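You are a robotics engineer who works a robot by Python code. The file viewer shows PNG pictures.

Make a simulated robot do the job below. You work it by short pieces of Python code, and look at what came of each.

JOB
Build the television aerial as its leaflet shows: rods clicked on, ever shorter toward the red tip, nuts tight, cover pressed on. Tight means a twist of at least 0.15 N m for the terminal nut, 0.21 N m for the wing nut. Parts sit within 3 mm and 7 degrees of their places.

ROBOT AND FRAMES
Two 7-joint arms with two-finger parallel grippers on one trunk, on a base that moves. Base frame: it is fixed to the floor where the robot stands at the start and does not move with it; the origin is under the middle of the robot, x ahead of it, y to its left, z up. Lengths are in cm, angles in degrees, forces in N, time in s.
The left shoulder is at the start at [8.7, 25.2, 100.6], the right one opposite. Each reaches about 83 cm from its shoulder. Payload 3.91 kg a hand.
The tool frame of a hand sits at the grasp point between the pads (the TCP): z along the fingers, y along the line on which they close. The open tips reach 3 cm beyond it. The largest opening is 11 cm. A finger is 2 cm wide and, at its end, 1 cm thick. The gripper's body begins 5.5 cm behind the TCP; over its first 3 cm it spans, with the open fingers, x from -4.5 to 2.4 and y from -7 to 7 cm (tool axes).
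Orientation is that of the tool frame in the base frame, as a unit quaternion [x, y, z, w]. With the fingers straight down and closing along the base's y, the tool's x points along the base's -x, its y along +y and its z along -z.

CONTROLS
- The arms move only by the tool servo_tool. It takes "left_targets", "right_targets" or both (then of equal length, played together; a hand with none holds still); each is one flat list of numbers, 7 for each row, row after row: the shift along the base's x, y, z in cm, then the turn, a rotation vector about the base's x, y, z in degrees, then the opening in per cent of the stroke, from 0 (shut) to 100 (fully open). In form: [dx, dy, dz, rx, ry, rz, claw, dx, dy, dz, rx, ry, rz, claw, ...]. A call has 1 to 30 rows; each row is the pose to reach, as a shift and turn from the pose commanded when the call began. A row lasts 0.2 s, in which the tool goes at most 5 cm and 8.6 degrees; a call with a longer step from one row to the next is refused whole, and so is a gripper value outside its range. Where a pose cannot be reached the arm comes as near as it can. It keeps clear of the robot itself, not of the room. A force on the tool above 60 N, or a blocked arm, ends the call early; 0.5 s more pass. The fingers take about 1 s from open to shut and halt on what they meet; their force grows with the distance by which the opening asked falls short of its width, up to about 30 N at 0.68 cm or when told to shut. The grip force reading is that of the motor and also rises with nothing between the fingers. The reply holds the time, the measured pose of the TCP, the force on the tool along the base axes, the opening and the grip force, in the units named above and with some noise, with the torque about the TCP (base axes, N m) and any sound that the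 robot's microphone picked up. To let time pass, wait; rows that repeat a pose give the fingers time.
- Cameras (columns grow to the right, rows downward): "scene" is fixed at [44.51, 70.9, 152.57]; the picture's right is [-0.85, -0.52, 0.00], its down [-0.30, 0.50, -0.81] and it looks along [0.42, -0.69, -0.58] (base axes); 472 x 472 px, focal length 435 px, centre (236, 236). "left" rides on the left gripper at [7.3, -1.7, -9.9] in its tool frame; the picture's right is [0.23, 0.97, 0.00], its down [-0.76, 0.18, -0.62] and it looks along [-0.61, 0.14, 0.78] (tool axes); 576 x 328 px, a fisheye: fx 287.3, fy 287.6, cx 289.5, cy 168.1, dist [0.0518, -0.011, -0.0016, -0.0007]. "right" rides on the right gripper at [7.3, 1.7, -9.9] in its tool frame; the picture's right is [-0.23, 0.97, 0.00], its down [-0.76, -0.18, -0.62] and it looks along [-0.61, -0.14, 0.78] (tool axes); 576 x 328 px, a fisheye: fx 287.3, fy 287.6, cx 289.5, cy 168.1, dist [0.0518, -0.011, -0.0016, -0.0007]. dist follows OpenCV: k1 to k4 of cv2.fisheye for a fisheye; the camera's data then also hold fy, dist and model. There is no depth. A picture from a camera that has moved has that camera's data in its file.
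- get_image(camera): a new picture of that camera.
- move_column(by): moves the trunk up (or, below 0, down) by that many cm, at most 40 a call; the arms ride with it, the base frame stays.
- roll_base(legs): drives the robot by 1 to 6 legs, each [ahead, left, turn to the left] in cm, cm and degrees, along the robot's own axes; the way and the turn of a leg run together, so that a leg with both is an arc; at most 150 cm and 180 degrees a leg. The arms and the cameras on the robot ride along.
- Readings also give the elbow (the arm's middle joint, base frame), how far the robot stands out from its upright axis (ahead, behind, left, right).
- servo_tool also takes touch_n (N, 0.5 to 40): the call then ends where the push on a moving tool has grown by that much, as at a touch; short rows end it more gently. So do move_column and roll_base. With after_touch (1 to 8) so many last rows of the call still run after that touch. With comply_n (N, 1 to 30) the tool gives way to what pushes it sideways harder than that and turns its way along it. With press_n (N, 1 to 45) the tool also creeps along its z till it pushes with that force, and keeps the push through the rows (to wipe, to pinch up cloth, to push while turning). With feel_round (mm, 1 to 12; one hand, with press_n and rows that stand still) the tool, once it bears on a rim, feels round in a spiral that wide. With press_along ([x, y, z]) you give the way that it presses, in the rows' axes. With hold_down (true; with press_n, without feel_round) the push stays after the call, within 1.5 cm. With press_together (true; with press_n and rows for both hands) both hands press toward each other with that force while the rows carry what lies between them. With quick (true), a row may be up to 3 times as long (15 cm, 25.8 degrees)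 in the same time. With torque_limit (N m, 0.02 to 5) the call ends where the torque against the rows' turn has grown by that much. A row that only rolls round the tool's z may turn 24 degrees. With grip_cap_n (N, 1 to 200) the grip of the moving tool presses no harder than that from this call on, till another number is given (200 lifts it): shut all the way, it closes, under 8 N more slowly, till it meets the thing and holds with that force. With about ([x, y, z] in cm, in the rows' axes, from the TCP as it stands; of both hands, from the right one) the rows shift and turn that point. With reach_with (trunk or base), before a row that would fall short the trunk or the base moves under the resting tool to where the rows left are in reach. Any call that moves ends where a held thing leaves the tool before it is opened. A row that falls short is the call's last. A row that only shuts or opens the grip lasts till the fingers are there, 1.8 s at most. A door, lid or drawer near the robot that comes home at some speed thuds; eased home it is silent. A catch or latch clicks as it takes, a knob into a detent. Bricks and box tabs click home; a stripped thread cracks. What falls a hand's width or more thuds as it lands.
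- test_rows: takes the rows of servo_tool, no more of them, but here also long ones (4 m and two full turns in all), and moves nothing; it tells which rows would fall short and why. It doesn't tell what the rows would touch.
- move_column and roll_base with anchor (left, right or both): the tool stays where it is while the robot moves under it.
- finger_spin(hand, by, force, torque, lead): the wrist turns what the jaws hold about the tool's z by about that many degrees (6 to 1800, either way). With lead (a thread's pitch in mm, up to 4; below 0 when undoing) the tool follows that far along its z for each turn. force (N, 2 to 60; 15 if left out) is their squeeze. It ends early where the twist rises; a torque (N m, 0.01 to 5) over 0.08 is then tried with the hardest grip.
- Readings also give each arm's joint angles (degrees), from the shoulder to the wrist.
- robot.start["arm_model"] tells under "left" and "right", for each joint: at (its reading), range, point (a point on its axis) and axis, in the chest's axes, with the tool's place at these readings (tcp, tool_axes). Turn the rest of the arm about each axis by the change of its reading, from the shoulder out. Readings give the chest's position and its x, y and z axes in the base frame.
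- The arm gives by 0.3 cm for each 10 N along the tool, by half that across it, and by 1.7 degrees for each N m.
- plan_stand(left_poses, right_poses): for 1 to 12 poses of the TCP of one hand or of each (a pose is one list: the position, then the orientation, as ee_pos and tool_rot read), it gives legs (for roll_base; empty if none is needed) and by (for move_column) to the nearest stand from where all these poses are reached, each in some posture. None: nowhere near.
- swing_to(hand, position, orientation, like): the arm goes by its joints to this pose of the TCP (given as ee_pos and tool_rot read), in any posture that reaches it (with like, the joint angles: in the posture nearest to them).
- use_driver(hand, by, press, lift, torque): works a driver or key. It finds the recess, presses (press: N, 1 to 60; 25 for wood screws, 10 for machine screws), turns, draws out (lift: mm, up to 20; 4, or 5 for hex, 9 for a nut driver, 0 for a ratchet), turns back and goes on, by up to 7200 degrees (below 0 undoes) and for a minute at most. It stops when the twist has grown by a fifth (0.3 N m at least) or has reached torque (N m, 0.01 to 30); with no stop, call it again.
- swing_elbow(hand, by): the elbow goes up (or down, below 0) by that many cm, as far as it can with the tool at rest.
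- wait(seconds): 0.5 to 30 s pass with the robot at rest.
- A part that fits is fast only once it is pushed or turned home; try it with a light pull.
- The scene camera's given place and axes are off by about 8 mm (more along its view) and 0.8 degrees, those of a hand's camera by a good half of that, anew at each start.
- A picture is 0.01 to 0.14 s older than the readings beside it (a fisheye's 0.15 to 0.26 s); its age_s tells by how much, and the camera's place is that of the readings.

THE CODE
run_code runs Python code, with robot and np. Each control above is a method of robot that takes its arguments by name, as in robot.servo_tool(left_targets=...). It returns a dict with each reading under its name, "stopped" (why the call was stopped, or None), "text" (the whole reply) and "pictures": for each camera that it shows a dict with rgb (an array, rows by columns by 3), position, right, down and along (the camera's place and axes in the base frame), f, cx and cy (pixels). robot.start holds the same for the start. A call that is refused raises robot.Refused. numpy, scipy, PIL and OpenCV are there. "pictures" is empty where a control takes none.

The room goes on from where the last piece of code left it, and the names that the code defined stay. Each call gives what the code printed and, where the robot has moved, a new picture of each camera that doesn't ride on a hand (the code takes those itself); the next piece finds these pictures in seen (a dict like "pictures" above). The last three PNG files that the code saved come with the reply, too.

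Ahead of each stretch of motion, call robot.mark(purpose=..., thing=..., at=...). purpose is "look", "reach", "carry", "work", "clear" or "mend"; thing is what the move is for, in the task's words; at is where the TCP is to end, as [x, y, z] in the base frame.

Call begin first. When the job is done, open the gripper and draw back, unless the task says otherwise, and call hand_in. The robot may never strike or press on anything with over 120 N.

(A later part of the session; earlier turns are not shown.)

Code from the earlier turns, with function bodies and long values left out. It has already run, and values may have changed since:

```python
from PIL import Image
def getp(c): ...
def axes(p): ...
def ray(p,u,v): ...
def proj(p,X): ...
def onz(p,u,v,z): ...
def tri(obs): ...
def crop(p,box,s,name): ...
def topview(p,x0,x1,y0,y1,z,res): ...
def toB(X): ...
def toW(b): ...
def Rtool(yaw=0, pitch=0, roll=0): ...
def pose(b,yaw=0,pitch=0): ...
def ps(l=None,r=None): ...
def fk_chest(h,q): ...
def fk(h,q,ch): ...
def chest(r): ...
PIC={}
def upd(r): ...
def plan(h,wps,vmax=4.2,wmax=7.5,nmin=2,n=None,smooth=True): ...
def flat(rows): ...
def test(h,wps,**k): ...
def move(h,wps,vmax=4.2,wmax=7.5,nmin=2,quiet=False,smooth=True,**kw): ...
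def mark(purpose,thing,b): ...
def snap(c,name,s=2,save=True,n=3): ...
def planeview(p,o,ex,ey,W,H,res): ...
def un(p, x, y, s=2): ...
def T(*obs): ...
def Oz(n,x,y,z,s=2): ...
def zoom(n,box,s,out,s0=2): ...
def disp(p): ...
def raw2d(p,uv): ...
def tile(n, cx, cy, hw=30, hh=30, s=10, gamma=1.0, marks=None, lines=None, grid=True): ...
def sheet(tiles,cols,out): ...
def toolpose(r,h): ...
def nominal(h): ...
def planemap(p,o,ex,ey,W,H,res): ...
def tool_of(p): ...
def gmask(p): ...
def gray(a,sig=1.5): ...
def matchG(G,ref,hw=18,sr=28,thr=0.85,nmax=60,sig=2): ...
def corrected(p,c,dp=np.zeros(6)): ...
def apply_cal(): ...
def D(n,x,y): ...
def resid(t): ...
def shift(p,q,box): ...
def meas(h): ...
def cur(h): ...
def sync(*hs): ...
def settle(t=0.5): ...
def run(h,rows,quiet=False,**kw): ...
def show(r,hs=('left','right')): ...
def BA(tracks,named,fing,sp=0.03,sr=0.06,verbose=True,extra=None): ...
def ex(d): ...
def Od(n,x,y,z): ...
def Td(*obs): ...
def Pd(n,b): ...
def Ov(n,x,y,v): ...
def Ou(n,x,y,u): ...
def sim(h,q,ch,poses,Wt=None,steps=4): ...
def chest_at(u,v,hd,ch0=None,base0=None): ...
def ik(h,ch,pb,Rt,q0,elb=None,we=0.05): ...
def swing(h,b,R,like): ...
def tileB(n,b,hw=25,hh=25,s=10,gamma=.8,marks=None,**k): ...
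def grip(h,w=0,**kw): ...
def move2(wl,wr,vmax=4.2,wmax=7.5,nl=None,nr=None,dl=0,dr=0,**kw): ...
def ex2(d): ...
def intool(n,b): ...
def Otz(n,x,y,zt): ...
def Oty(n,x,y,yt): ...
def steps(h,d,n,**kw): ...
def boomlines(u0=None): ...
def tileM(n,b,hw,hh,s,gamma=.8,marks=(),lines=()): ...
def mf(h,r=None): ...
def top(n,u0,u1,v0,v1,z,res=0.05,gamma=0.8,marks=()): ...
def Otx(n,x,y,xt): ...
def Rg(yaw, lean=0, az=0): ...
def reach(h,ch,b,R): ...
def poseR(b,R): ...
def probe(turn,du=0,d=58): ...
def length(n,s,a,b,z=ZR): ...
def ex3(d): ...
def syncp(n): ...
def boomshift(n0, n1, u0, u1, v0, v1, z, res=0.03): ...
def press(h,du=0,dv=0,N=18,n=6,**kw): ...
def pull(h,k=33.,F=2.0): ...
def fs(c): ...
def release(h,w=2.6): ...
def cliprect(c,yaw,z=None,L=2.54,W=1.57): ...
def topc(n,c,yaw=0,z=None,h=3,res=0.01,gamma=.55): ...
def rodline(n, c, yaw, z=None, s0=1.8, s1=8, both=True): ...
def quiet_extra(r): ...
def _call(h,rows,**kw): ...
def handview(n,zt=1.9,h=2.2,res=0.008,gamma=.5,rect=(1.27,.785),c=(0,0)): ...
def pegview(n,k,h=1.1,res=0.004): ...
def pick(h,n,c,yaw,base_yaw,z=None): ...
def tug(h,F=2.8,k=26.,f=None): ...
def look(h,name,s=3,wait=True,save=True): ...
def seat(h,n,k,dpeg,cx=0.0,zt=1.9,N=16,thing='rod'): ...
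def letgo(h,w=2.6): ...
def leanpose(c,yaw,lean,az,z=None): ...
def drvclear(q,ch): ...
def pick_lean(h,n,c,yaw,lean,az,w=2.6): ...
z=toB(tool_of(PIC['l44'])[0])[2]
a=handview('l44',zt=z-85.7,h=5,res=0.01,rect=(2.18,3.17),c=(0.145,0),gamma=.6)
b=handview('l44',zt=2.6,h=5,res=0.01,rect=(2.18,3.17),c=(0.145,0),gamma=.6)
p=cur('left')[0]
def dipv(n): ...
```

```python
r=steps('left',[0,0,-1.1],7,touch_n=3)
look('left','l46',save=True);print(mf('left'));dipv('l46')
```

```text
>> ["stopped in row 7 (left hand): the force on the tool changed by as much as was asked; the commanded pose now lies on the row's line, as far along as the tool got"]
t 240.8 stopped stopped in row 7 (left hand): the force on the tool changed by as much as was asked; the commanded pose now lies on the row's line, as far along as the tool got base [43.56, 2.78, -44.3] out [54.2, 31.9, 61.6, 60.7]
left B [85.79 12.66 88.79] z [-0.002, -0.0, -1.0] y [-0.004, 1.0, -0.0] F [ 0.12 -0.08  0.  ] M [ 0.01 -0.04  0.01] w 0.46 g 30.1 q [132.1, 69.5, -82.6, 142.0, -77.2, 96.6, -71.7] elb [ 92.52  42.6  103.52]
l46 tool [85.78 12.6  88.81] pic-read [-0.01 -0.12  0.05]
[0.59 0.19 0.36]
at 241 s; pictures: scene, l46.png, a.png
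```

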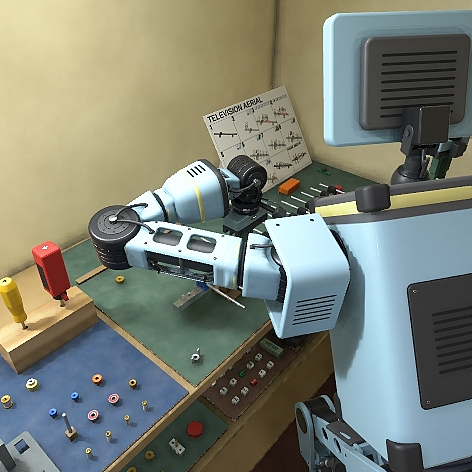

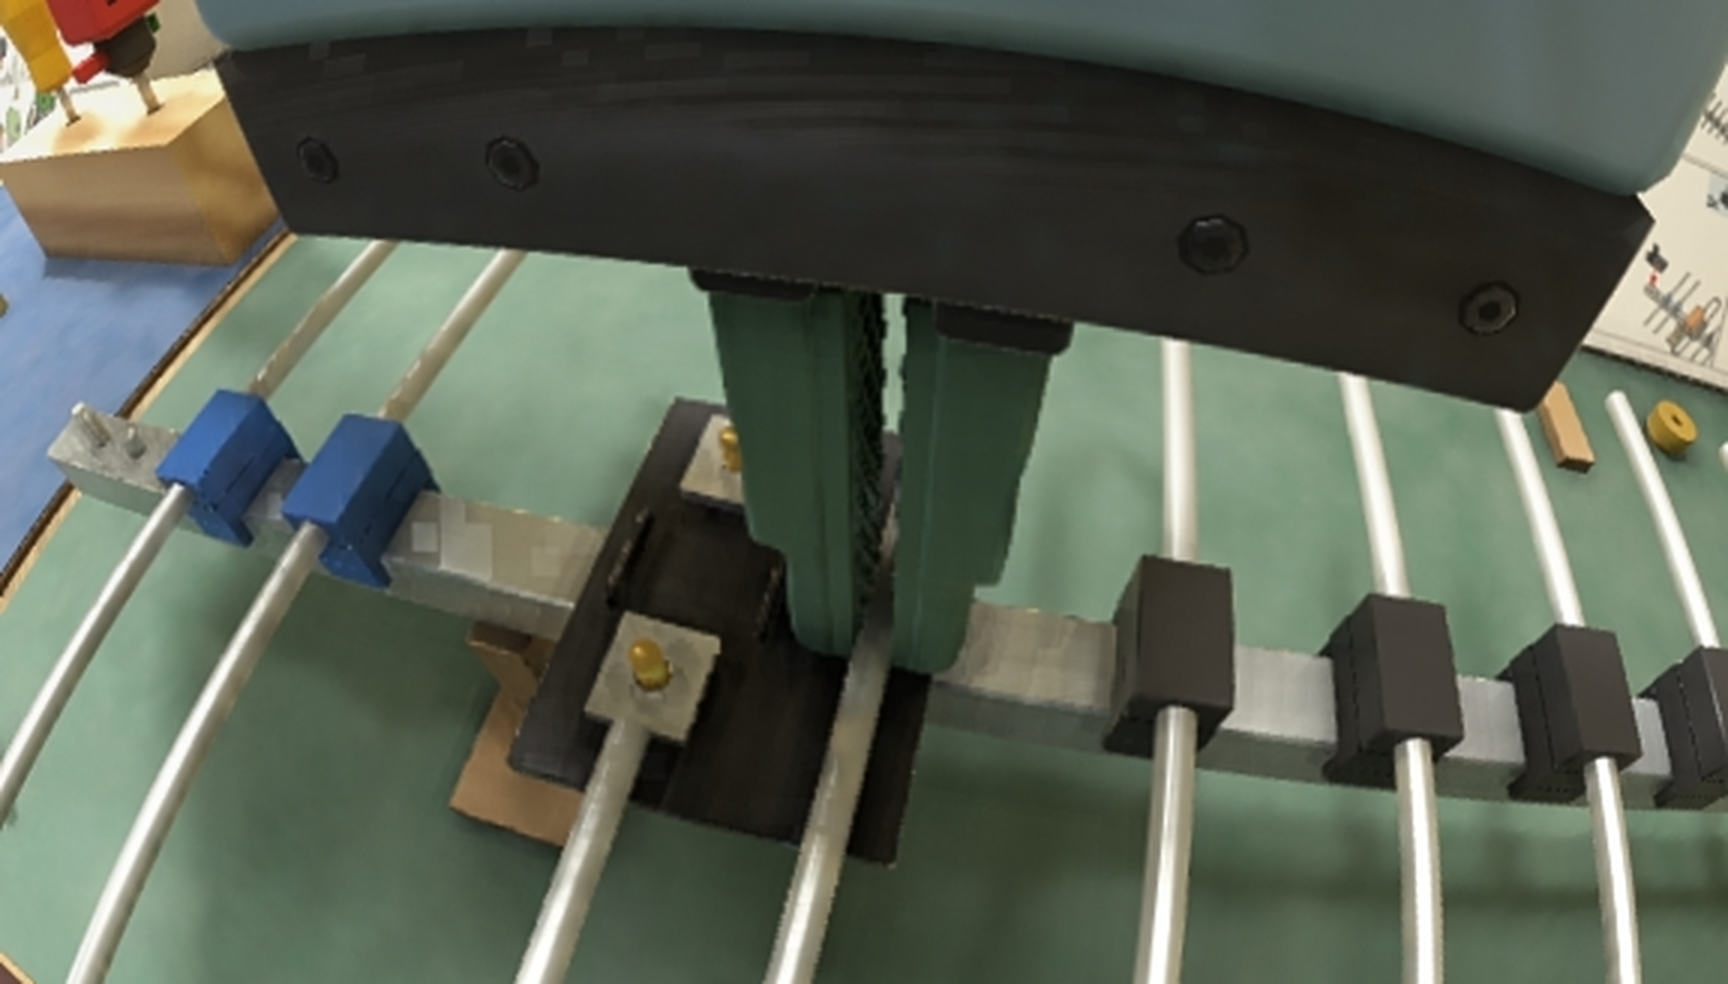

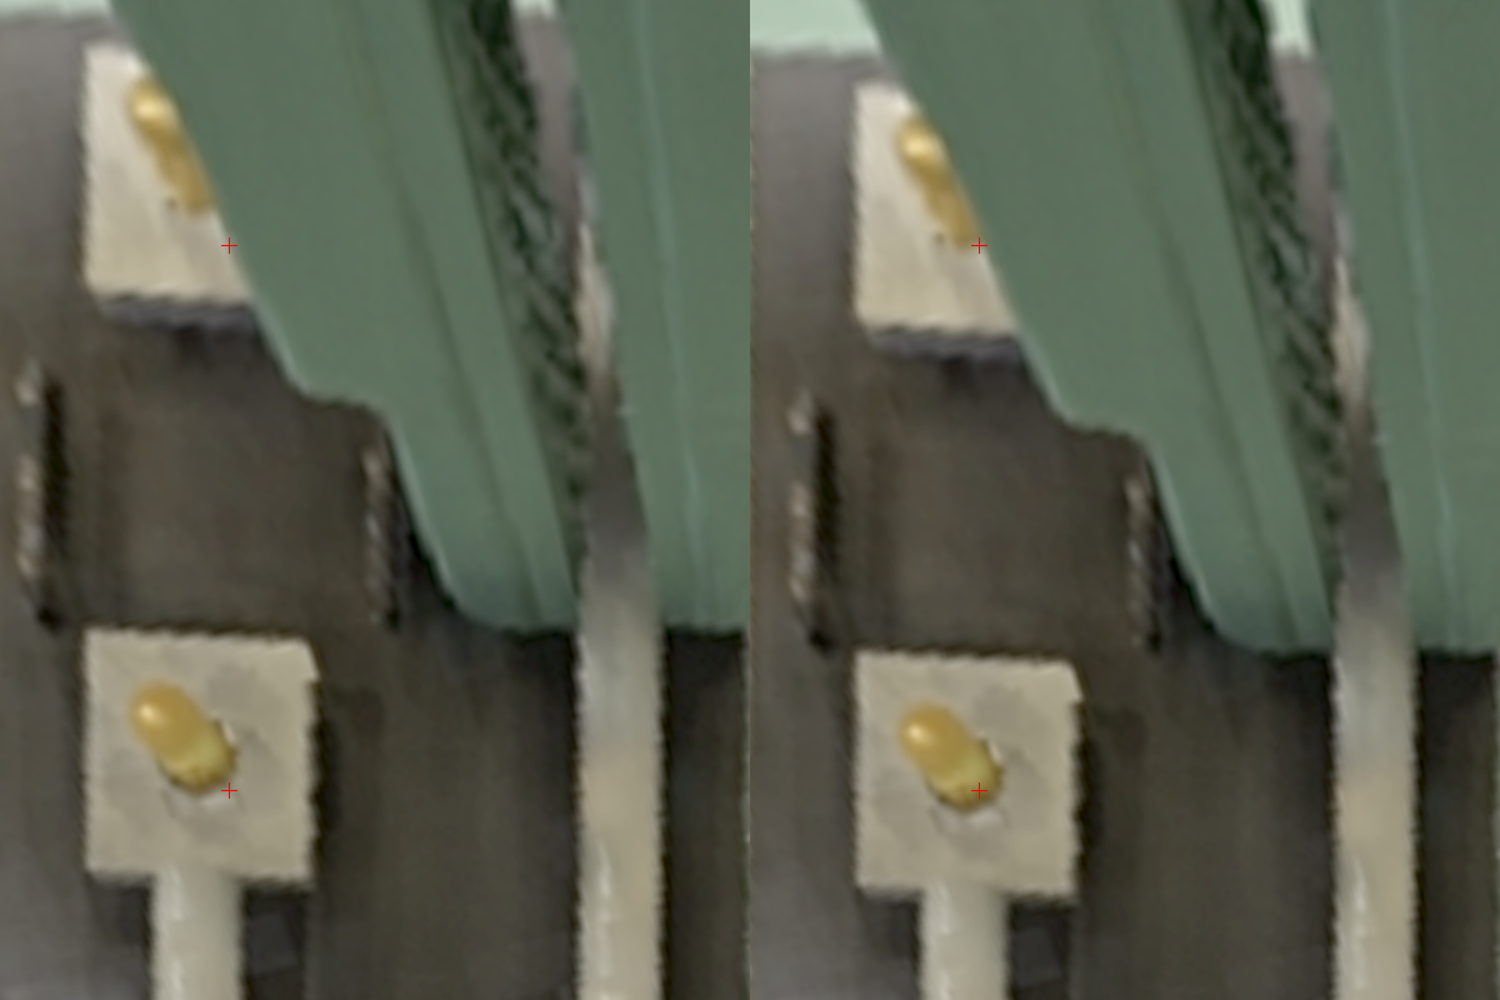

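```python
print(list(PIC.keys()))
def best(b,k=6,cam=None):
    o=[]
    for n,p in PIC.items():
        if p.get('cam')=='scene' or 'position' not in p: continue
        d=toW(b)-p['position'];x,y=proj(p,toW(b));
        if d@p['along']>0 and 10<x<566 and 10<y<318: o.append((round(float(np.linalg.norm(d)),1),n,int(x),int(y)))
    return sorted(o)[:k]
for nm,b in dict(board=(102.5,-53,79),nut2=(107.41,35.58,79.8),nut1=(103.44,-16.83,79.8),cover=(103,-31,81),br=(120,7,80),wing=(76,39.5,80),stud=(85.6,33,86)).items(): print(nm,best(b,14))
```

```text
['l1', 'r1', 'r2', 'r3', 'S', 'r4', 's4', 'r4b', 'r4c', 'l1c', 'R0', 'l5', 'r5', 'r6', 'r7', 'r8', 'l8', 'r8b', 'r9', 'r10', 'r11', 'l12', 'r12', 'l13', 'l14', 'l15', 'l16', 'r17', 'l17', 'r18', 'r19', 'r20', 'r21', 'r22', 'r23', 'l24', 'l25', 'l26', 'l27', 'l28', 'l29', 'l30', 'l31', 'l32', 'l33', 'l34', 'l35', 'l36', 'l37', 'l38', 'l39', 'l40', 'l41', 'l42', 'l43', 'l44', 'l45', 'l46']
board [(29.4, 'r3', 20, 18), (31.5, 'r4c', 192, 201), (31.6, 'r4', 193, 200), (31.6, 'r4b', 193, 200), (37.8, 'r5', 118, 211), (38.8, 'l39', 55, 173), (40.0, 'l38', 33, 117), (41.4, 'l36', 32, 168), (43.5, 'l40', 28, 116), (58.3, 'r1', 158, 152), (84.1, 'R0', 185, 260)]
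nut2 [(21.6, 'l42', 202, 256), (24.9, 'l31', 455, 149), (24.9, 'l41', 216, 207), (25.5, 'l14', 492, 290), (26.2, 'l26', 543, 64), (26.9, 'l17', 198, 167), (27.1, 'l24', 197, 167), (28.0, 'l13', 464, 229), (36.1, 'l16', 307, 258), (37.0, 'l15', 304, 248), (41.2, 'l12', 372, 84), (42.0, 'l46', 413, 273), (42.2, 'l44', 411, 265), (42.2, 'l45', 411, 269)]
nut1 [(30.0, 'r5', 438, 169), (31.9, 'l30', 207, 217), (32.1, 'l32', 248, 224), (32.2, 'l34', 285, 229), (32.6, 'l27', 172, 211), (32.9, 'l28', 75, 54), (33.3, 'l36', 319, 232), (33.8, 'l25', 138, 204), (34.0, 'l38', 317, 209), (34.4, 'l39', 351, 238), (34.5, 'r6', 27, 16), (35.2, 'r4c', 524, 153), (35.4, 'r4', 523, 152), (35.4, 'r4b', 523, 152)]
cover [(22.2, 'r17', 61, 11), (27.0, 'r5', 297, 200), (27.7, 'r4c', 410, 182), (27.9, 'r4', 410, 180), (27.9, 'r4b', 410, 180), (30.6, 'l39', 228, 226), (30.8, 'l38', 195, 182), (31.1, 'l36', 191, 219), (31.8, 'l34', 154, 214), (33.5, 'l32', 120, 206), (33.5, 'l40', 175, 177), (35.3, 'l30', 85, 198), (37.3, 'l27', 57, 192), (39.9, 'l25', 32, 184)]
br [(19.8, 'l35', 353, 117), (22.6, 'l26', 135, 122), (24.5, 'l29', 424, 235), (25.3, 'l37', 42, 72), (39.0, 'l28', 246, 227), (45.5, 'l46', 196, 297), (45.7, 'l44', 196, 289), (45.7, 'l45', 196, 293), (46.3, 'l43', 199, 282), (47.6, 'l25', 306, 299), (48.8, 'l27', 330, 301), (49.0, 'l17', 16, 205), (49.2, 'l24', 15, 205), (49.5, 'l12', 193, 168)]
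wing [(30.8, 'r10', 146, 216), (31.1, 'r9', 148, 212), (32.3, 'r8', 156, 198), (32.3, 'r8b', 156, 198), (38.4, 'l42', 491, 297), (40.6, 'l41', 474, 261), (42.2, 'r19', 59, 223), (42.7, 'r18', 63, 220), (42.9, 'r11', 104, 179), (44.4, 'l5', 402, 48), (46.1, 'r21', 44, 223), (49.3, 'r23', 31, 222), (50.0, 'l1', 457, 74), (50.0, 'l1c', 457, 74)]
stud [(16.5, 'l16', 374, 133), (17.9, 'l15', 365, 120), (18.5, 'r10', 119, 168), (18.8, 'r9', 124, 162), (20.1, 'r8', 139, 144), (20.1, 'r8b', 139, 144), (25.9, 'l46', 540, 184), (26.2, 'l45', 536, 179), (26.3, 'l44', 533, 172), (27.0, 'l43', 526, 162), (27.6, 'l41', 471, 273), (31.5, 'r11', 73, 134), (31.5, 'r18', 14, 190), (39.1, 'l5', 345, 111)]
at 241 s; pictures: none, as the robot has not moved
```

```python
sheet([tileB(n,(102.5,-53,79),30,30,10) for n in ['r4c','r5','l39','l38','l36','l40']],3,'a.png')
print({n:np.round(toB(PIC[n]['position']),1).tolist() for n in ['r4c','r5','l39','l38','l36','l40']})
for b in [(115,-20,90),(115,-40,90)]: print(best(b,10))
sheet([tileB(n,(107.41,35.58,79.5),25,25,12) for n in ['l42','l31','l41','l14','l17','l26']],3,'b.png')
```

```text
{'r4c': [84.4, -38.4, 100.2], 'r5': [84.4, -27.6, 100.3], 'l39': [79.0, -30.2, 99.9], 'l38': [81.3, -28.7, 102.7], 'l36': [78.9, -26.4, 100.1], 'l40': [79.5, -26.2, 104.4]}
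[(21.0, 'l29', 31, 119), (22.5, 'r3', 461, 172), (28.8, 'r2', 401, 31), (37.1, 'r4c', 513, 296), (37.2, 'r4', 513, 295), (37.2, 'r4b', 513, 295), (38.8, 'l40', 236, 313), (49.6, 'r1', 344, 221), (57.0, 'l12', 33, 192), (61.3, 'l1', 71, 211)]
[(20.7, 'r3', 183, 201), (27.0, 'r2', 182, 50), (37.7, 'l38', 95, 285), (40.7, 'l40', 84, 272), (41.4, 'l34', 81, 314), (43.5, 'l32', 55, 304), (45.8, 'l30', 29, 294), (52.4, 'r1', 231, 233), (85.7, 'R0', 234, 317)]
at 241 s; pictures: a.png, b.png
```

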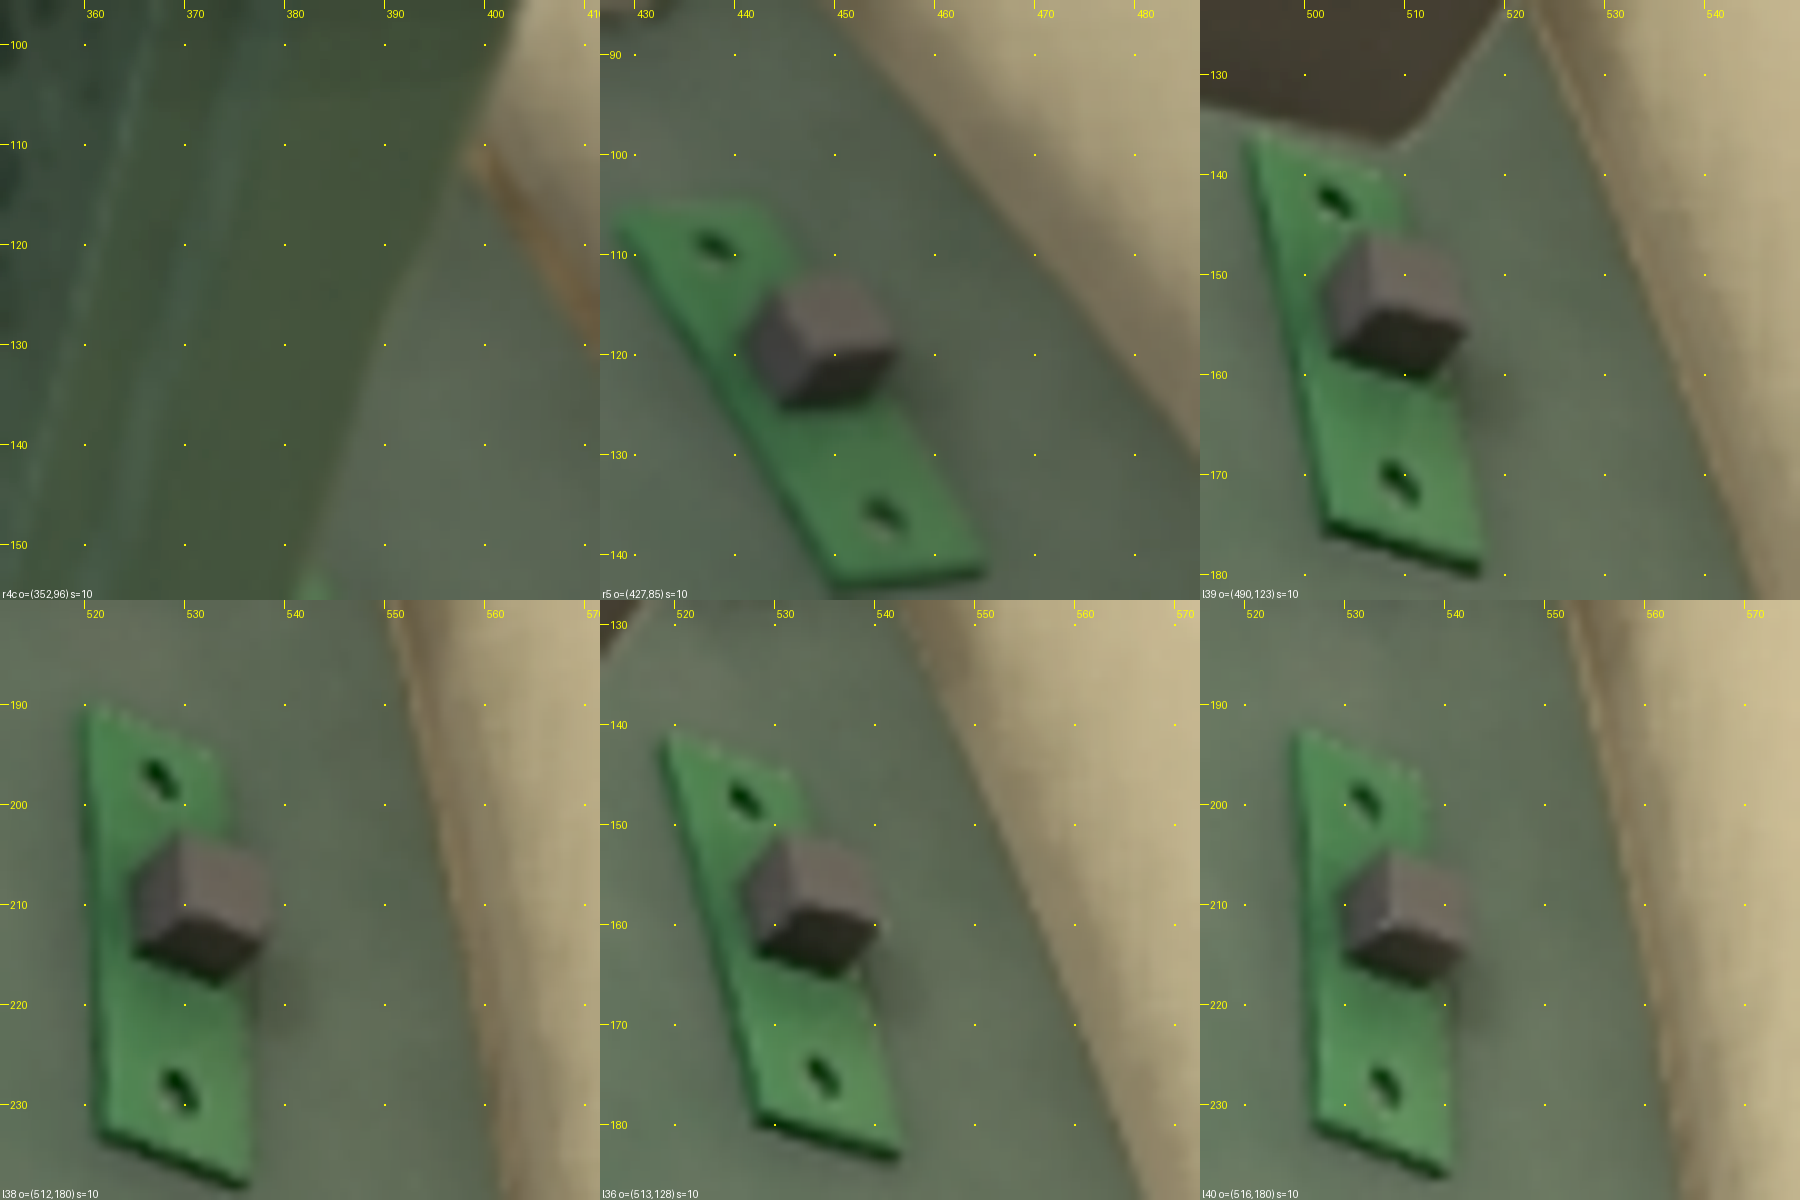

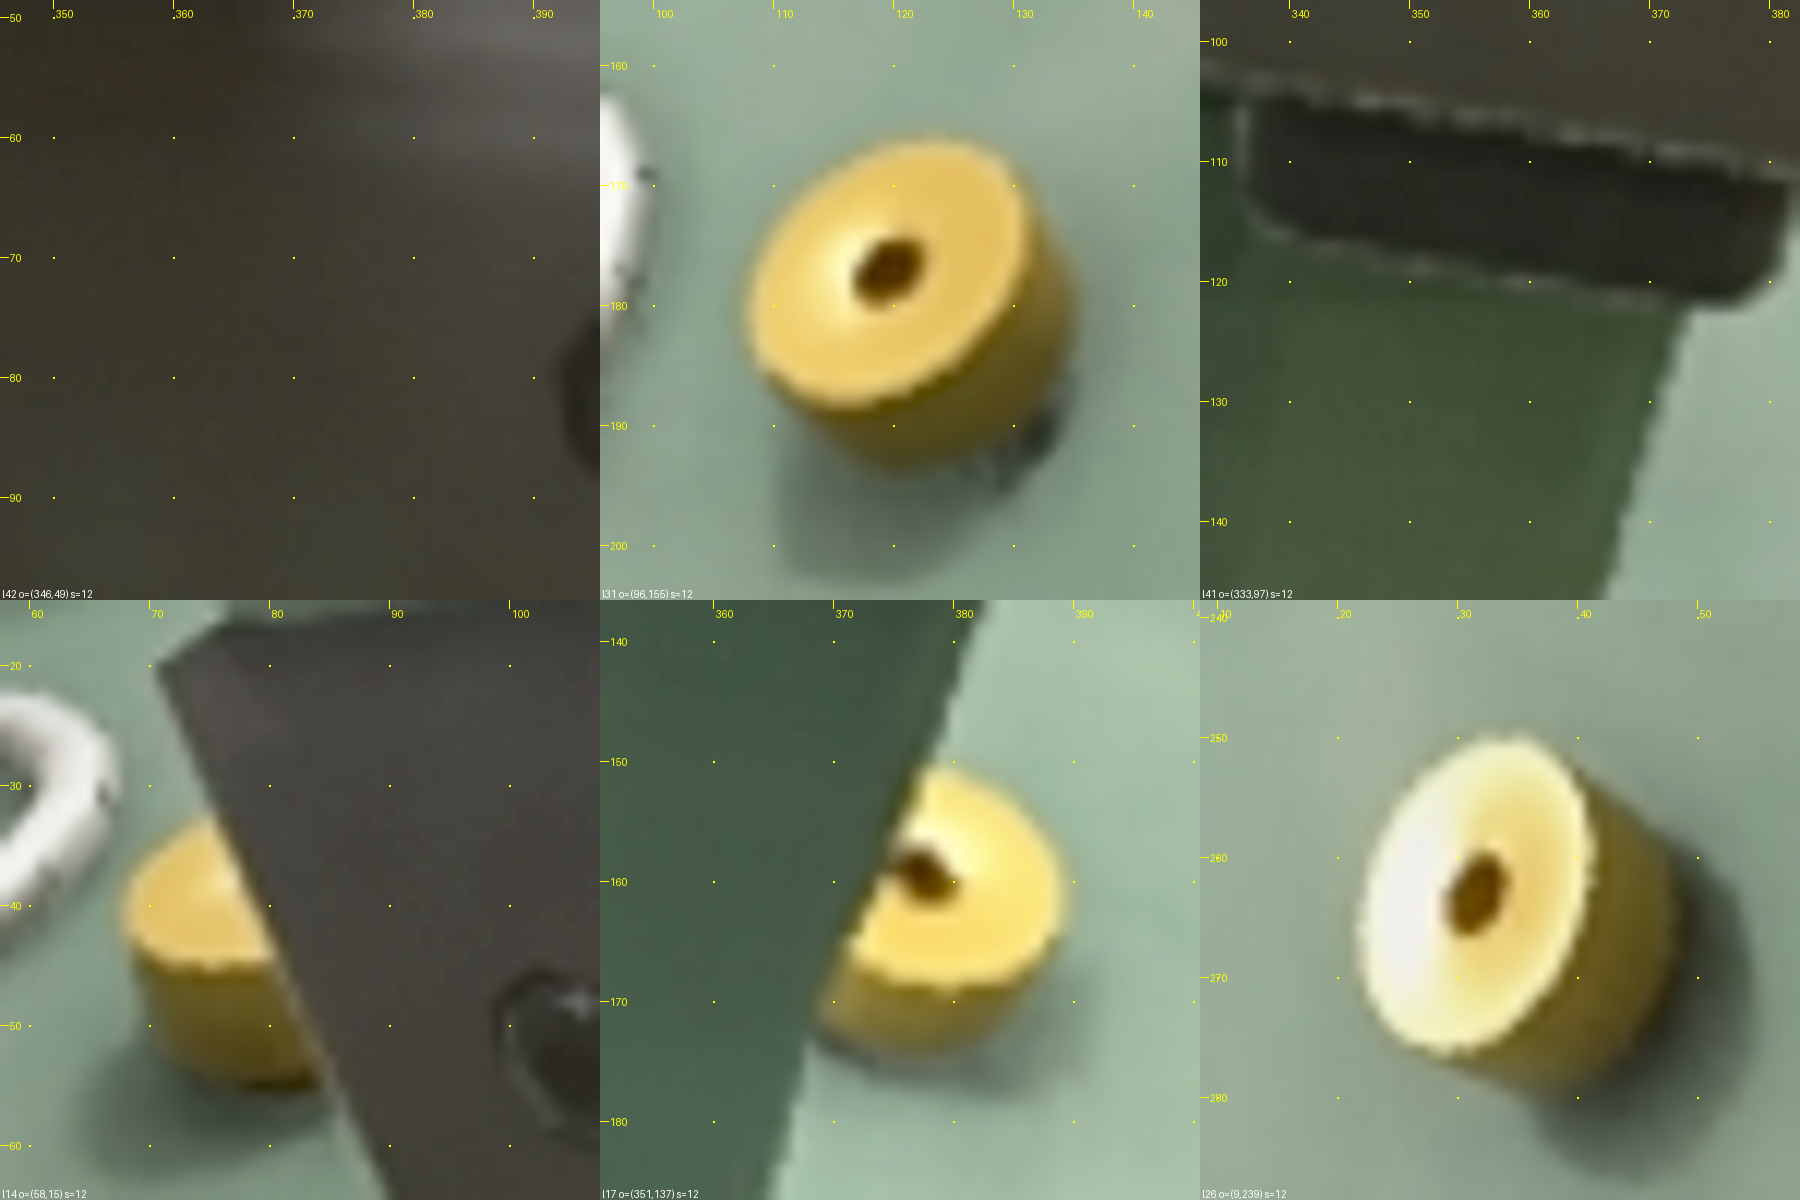

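```python
def tp(o,off,X,Y,s=10): return (o[0]+(X-off[0]+.5)/s-.5,o[1]+(Y-off[1]+.5)/s-.5)
O={'r5':((427,85),(600,0)),'l39':((490,123),(1200,0)),'l38':((512,180),(0,600)),'l36':((513,128),(600,600)),'l40':((516,180),(1200,600))}
H={'r5':[(713,245),(885,515)],'l39':[(1335,200),(1400,485)],'l38':[(160,780),(180,1092)],'l36':[(746,801),(825,1078)],'l40':[(1366,802),(1386,1087)]}
for n in H:
    print(n,[Od(n,*tp(*O[n],*h),78.82) for h in H[n]])
C={'r5':[(618,208),(765,203),(985,567),(835,577)],'l39':[(1250,135),(1385,172),(1482,565),(1325,517)],'l38':[(88,703),(222,752),(250,1180),(100,1125)]}
for n in C: print(n,'corners',[Od(n,*tp(*O[n],*h),78.82) for h in C[n]])
Bb={'r5':[(745,330),(785,408),(868,402)],'l39':[(1322,285),(1335,357),(1420,380)],'l38':[(130,878),(135,957),(218,985)]}
Bt={'r5':[(790,280),(828,357),(898,345),(857,272)],'l39':[(1365,232),(1378,305),(1467,332),(1440,250)],'l38':[(178,835),(185,915),(268,940),(260,860)]}
for n in Bb:
    print(n,'blk bottom',[Od(n,*tp(*O[n],*h),78.82) for h in Bb[n]])
    for z in (79.6,79.8): print(n,'blk top',z,[Od(n,*tp(*O[n],*h),z) for h in Bt[n]])
a=[top(n,104.5,110.5,32.5,38.5,z,0.012,.8) for n in['l31','l26'] for z in(79.8,78.65)]
sheet(a,2,'a.png')
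```

```text
r5 [array([104.06, -51.07,  78.82]), array([ 99.62, -50.69,  78.82])]
l39 [array([103.9 , -50.97,  78.82]), array([ 99.47, -50.57,  78.82])]
l38 [array([103.81, -51.01,  78.82]), array([ 99.41, -50.63,  78.82])]
l36 [array([103.9 , -50.98,  78.82]), array([ 99.5 , -50.6 ,  78.82])]
l40 [array([103.67, -50.84,  78.82]), array([ 99.33, -50.47,  78.82])]
r5 corners [array([104.89, -50.1 ,  78.82]), array([104.65, -52.34,  78.82]), array([ 98.64, -51.57,  78.82]), array([ 98.93, -49.43,  78.82])]
l39 corners [array([104.72, -49.92,  78.82]), array([104.64, -51.98,  78.82]), array([ 98.55, -51.48,  78.82]), array([ 98.77, -49.31,  78.82])]
l38 corners [array([104.66, -50.  ,  78.82]), array([104.58, -52.19,  78.82]), array([ 98.51, -51.6 ,  78.82]), array([ 98.69, -49.33,  78.82])]
r5 blk bottom [array([102.64, -50.61,  78.82]), array([101.38, -50.36,  78.82]), array([101.26, -51.61,  78.82])]
r5 blk top 79.6 [array([102.64, -50.93,  79.6 ]), array([101.39, -50.64,  79.6 ]), array([101.4 , -51.78,  79.6 ]), array([102.61, -52.  ,  79.6 ])]
r5 blk top 79.8 [array([102.46, -50.71,  79.8 ]), array([101.23, -50.42,  79.8 ]), array([101.24, -51.54,  79.8 ]), array([102.43, -51.76,  79.8 ])]
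l39 blk bottom [array([102.37, -50.3 ,  78.82]), array([101.23, -50.15,  78.82]), array([101.17, -51.39,  78.82])]
l39 blk top 79.6 [array([102.56, -50.51,  79.6 ]), array([101.39, -50.33,  79.6 ]), array([101.29, -51.61,  79.6 ]), array([102.56, -51.64,  79.6 ])]
l39 blk top 79.8 [array([102.33, -50.31,  79.8 ]), array([101.17, -50.13,  79.8 ]), array([101.07, -51.4 ,  79.8 ]), array([102.33, -51.43,  79.8 ])]
l38 blk bottom [array([102.19, -50.26,  78.82]), array([101.08, -50.17,  78.82]), array([101.04, -51.47,  78.82])]
l38 blk top 79.6 [array([102.35, -50.44,  79.6 ]), array([101.23, -50.35,  79.6 ]), array([101.24, -51.67,  79.6 ]), array([102.36, -51.75,  79.6 ])]
l38 blk top 79.8 [array([102.17, -50.25,  79.8 ]), array([101.06, -50.17,  79.8 ]), array([101.07, -51.47,  79.8 ]), array([102.18, -51.56,  79.8 ])]
at 241 s; pictures: a.png
```

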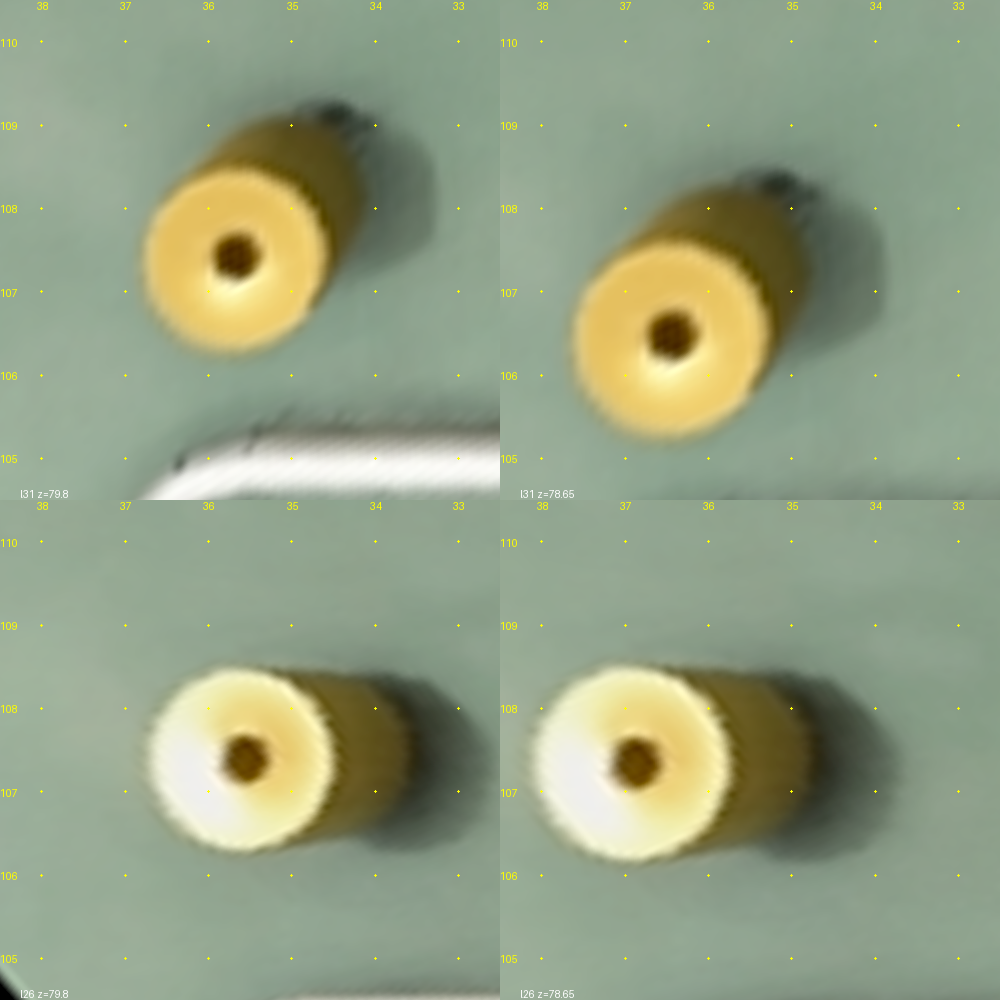

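```python
sheet([tileB(n,(120.5,7,80.5),hw,hw,s) for n,hw,s in [('l35',75,6),('l26',75,6),('l29',75,6),('l37',75,6)]],2,'a.png')
print({n:np.round(toB(PIC[n]['position']),1).tolist() for n in ['l35','l26','l29','l37']})
im=Image.fromarray(PIC['r3']['rgb']).rotate(180).resize((1728,984),Image.LANCZOS);im.save('b.png')
sheet([tileB(n,(76,39.5,80),25,25,12) for n in ['r10','r9','r8','l42','l41','r11']],3,'c.png')
```

```text
{'l35': [112.5, 0.0, 96.9], 'l26': [108.1, 15.9, 97.1], 'l29': [105.4, -2.8, 97.0], 'l37': [106.6, -6.0, 97.0]}
at 241 s; pictures: a.png, b.png, c.png
```

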